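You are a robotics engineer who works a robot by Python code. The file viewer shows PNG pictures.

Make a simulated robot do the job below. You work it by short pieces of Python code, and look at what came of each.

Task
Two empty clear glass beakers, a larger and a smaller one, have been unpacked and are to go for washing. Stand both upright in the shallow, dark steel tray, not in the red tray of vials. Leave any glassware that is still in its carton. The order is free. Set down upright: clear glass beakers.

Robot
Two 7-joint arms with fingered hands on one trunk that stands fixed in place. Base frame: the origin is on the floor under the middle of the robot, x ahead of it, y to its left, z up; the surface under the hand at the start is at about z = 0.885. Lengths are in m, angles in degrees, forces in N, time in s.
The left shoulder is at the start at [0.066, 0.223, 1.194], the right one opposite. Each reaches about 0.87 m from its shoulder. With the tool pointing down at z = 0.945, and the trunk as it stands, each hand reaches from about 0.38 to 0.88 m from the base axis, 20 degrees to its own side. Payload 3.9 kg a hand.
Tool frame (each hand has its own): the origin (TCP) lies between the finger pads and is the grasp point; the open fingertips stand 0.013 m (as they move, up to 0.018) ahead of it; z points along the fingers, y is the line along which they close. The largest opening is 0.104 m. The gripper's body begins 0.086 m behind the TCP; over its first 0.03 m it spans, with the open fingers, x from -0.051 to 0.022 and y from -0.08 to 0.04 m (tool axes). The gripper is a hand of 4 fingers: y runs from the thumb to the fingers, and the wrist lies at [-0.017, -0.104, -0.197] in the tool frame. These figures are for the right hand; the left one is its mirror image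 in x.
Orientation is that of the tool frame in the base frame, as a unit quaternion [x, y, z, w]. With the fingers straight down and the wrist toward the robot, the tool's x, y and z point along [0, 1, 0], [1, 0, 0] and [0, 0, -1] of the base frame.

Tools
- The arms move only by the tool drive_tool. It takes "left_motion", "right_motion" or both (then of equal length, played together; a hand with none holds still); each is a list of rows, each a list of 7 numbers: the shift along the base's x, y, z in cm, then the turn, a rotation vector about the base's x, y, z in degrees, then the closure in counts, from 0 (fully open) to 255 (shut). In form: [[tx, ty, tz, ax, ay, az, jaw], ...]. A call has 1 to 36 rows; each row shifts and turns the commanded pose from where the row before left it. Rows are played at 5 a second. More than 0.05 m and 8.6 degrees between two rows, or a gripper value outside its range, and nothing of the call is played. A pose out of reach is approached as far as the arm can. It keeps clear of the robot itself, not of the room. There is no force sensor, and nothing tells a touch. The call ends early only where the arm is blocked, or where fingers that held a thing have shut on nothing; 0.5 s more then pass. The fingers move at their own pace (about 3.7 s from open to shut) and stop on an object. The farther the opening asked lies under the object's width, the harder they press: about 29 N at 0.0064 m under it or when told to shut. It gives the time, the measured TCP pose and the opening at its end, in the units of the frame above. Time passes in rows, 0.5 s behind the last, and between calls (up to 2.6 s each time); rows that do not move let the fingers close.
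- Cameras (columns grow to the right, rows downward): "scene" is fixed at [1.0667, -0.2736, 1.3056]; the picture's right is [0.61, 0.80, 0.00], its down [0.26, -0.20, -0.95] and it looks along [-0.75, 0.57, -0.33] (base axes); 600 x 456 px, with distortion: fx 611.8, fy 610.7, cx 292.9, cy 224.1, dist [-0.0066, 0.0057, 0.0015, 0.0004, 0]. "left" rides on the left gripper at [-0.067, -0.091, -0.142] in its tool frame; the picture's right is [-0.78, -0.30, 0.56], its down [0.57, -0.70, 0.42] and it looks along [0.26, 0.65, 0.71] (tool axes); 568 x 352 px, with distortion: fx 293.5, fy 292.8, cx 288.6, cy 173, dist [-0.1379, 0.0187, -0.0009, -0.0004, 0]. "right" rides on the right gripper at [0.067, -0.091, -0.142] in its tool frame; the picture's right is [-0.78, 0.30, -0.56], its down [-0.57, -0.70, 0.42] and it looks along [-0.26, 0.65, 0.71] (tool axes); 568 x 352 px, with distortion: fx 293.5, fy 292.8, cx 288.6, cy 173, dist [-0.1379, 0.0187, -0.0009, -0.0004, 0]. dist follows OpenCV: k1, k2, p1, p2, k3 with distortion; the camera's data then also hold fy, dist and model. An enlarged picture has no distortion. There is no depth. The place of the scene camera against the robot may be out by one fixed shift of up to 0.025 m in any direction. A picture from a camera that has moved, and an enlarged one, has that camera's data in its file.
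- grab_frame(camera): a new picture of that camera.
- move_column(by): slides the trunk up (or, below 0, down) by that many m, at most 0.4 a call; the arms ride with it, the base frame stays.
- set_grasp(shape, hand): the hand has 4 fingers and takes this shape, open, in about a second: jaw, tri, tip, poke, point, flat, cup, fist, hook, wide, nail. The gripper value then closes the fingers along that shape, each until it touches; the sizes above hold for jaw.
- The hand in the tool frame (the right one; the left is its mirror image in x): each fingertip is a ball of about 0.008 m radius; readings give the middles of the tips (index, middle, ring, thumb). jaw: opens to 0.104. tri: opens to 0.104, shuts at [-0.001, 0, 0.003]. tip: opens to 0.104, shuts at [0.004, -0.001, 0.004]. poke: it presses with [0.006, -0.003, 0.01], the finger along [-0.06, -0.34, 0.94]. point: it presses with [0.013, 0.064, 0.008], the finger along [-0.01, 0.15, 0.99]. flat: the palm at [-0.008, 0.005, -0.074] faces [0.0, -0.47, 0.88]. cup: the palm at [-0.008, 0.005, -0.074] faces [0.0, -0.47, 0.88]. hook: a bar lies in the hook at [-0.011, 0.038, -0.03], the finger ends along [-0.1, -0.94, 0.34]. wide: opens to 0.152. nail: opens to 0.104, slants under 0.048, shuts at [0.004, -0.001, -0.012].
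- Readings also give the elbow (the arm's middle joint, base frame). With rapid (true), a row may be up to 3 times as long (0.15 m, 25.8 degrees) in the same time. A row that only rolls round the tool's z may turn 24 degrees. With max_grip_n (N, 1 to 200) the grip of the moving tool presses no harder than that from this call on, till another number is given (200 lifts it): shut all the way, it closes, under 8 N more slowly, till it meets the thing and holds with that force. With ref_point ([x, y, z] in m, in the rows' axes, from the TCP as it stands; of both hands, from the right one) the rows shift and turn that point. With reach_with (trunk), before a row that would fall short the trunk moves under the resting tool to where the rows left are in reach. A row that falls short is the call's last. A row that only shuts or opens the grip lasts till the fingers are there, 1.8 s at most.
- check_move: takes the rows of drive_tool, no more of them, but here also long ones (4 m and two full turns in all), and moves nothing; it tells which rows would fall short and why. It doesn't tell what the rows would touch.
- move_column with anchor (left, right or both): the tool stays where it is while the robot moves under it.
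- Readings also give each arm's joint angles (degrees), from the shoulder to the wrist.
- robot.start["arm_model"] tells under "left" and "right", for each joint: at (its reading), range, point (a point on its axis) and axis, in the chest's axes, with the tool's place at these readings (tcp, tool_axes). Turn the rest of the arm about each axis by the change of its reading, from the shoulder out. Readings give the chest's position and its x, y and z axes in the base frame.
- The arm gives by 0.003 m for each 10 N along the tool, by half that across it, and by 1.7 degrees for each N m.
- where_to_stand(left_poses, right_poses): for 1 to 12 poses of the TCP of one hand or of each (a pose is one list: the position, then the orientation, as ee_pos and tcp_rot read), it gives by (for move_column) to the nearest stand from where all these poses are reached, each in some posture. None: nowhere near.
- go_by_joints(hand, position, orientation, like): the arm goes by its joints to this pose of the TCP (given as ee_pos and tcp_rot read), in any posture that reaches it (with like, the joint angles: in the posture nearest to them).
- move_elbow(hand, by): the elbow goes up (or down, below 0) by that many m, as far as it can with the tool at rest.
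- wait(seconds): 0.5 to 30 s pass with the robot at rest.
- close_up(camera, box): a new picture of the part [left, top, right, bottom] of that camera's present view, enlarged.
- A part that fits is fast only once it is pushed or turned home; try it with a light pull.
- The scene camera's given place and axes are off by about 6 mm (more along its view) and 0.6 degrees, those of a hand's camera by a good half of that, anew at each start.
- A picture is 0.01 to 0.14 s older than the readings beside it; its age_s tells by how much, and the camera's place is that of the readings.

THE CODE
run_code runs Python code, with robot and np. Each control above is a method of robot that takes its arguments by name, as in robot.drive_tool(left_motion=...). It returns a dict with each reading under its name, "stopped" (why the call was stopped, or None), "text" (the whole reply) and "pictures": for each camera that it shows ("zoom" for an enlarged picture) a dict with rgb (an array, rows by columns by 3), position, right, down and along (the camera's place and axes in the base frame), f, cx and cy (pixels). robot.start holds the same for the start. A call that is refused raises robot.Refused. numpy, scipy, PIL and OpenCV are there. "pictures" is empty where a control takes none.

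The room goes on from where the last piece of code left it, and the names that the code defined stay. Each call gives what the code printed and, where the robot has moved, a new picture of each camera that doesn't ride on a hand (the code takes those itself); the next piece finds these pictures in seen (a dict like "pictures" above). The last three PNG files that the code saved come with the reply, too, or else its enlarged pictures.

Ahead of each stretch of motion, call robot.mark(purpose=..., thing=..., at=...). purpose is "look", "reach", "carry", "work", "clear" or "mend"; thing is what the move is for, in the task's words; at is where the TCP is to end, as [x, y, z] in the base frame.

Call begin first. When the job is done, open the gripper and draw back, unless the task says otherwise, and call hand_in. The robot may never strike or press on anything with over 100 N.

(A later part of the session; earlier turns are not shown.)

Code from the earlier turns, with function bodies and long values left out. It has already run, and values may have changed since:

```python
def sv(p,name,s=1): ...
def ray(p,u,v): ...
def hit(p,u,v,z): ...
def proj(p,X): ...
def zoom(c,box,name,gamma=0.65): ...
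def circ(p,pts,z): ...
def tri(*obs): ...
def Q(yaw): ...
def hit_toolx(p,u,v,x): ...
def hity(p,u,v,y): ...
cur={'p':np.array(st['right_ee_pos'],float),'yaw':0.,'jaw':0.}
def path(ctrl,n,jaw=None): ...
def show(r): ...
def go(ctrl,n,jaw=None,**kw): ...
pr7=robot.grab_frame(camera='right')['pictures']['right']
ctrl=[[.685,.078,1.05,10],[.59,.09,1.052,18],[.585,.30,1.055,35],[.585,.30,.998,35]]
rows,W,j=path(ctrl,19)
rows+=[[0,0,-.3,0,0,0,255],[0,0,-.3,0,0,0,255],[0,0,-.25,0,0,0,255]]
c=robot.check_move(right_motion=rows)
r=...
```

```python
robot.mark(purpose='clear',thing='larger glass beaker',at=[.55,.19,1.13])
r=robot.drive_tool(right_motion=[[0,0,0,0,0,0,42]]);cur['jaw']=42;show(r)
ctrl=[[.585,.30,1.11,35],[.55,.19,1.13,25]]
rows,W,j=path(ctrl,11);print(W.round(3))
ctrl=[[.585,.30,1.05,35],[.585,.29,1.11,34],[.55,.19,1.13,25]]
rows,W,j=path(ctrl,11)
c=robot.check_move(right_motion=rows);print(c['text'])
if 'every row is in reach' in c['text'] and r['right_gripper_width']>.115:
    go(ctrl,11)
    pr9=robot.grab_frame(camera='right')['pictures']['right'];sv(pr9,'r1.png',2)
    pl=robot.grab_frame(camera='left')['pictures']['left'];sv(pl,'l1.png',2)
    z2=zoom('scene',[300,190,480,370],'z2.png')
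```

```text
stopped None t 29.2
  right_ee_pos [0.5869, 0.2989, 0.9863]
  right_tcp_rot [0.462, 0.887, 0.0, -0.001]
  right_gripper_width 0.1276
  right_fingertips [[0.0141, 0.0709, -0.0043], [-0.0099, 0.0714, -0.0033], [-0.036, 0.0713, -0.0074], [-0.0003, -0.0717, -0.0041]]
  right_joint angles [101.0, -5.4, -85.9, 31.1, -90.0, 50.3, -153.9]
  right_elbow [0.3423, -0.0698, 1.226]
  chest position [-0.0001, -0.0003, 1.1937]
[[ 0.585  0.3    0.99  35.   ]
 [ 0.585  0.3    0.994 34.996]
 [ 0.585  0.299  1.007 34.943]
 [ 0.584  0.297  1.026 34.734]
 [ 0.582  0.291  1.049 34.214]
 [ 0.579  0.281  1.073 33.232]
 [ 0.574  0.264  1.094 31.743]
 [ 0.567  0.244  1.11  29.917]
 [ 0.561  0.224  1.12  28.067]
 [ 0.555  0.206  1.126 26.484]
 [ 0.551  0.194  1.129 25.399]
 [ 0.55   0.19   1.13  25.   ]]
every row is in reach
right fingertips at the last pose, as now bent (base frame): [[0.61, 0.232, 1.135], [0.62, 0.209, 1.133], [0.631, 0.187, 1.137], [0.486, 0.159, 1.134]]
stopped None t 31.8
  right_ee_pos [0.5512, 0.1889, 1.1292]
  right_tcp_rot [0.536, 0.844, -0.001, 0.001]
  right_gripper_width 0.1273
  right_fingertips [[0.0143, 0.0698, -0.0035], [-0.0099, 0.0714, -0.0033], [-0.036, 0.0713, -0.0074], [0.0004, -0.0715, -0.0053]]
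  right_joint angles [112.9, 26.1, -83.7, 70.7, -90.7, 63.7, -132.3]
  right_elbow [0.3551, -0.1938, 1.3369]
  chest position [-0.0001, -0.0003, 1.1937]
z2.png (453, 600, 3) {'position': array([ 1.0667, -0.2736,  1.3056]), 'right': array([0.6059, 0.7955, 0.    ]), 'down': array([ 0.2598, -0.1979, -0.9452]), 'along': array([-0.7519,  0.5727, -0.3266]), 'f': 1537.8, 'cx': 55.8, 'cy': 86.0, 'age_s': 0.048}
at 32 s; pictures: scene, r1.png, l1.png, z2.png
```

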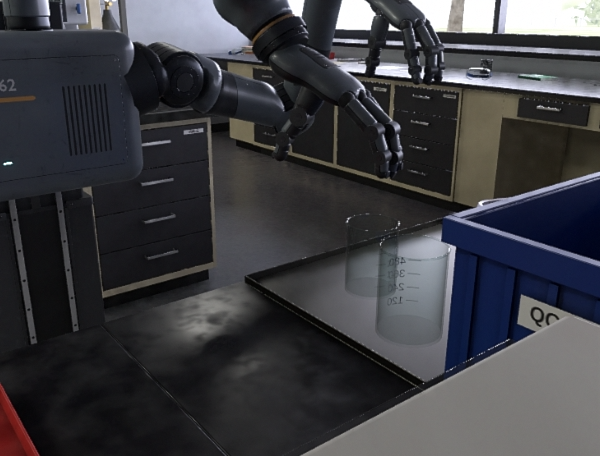

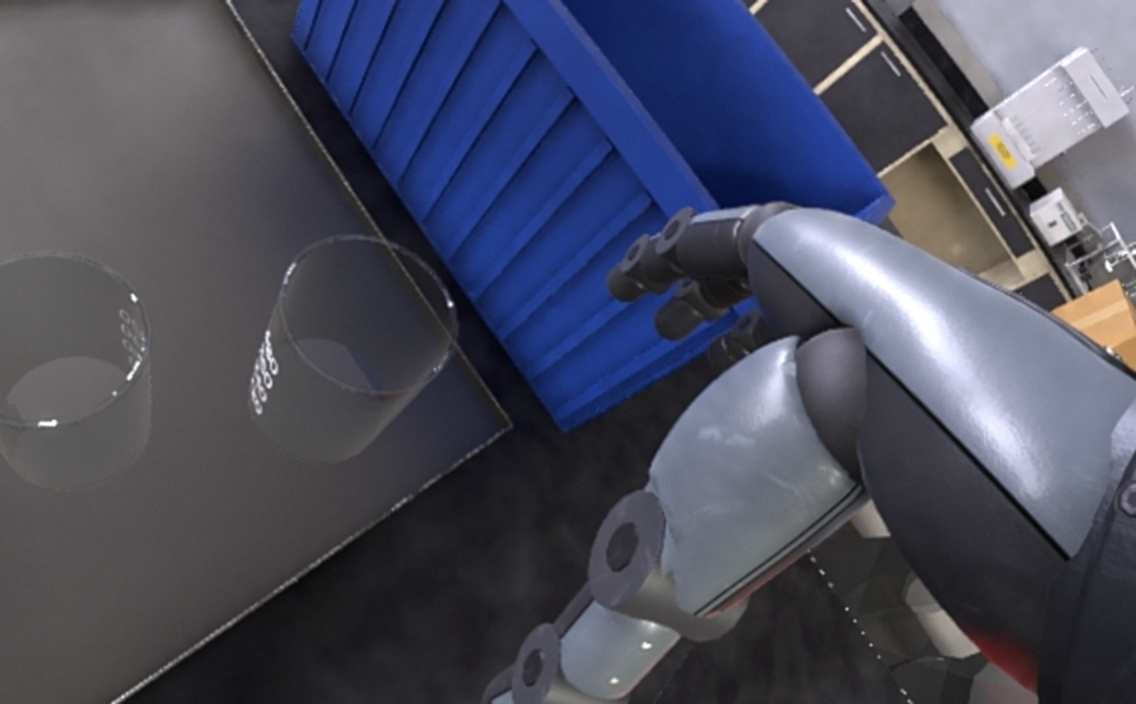

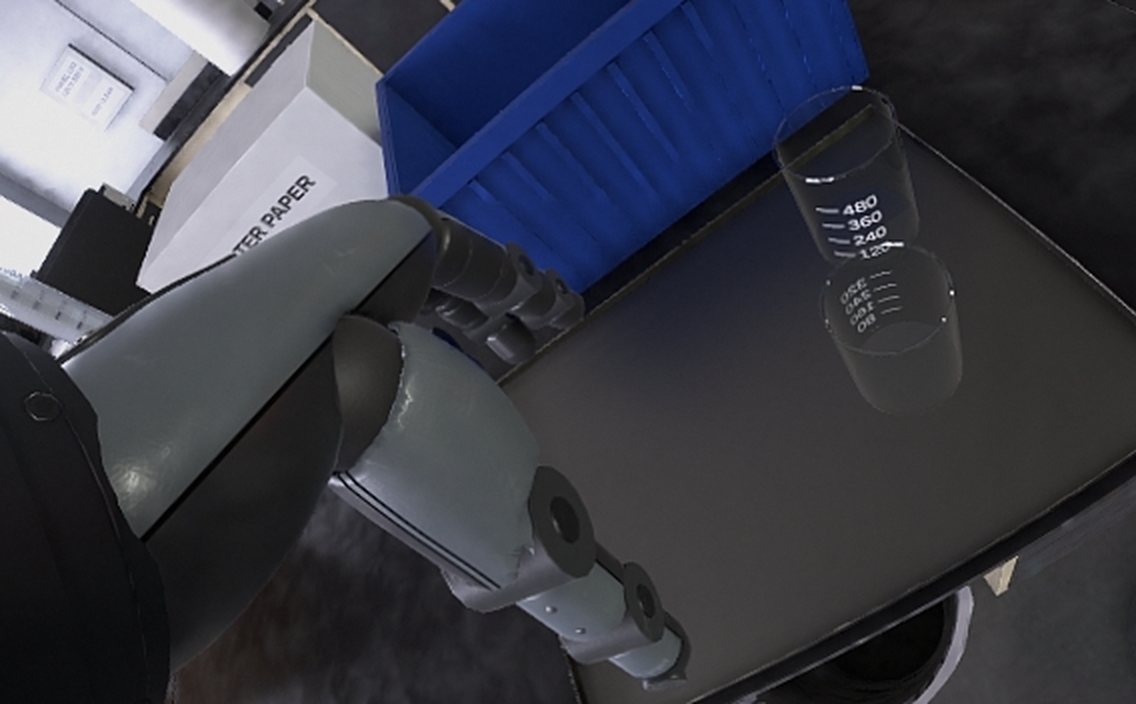

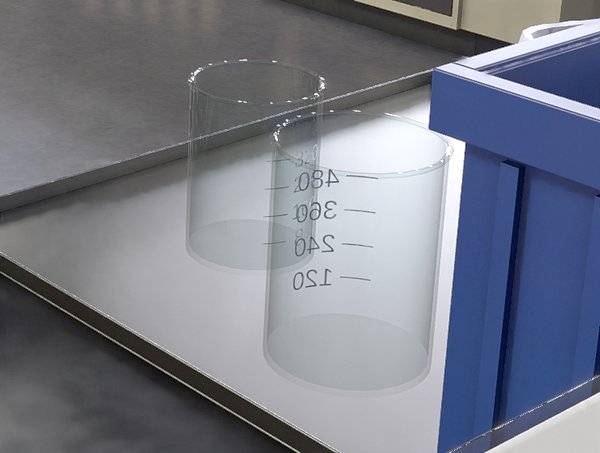

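Request:
hand_in()

```text
Handed in.
```

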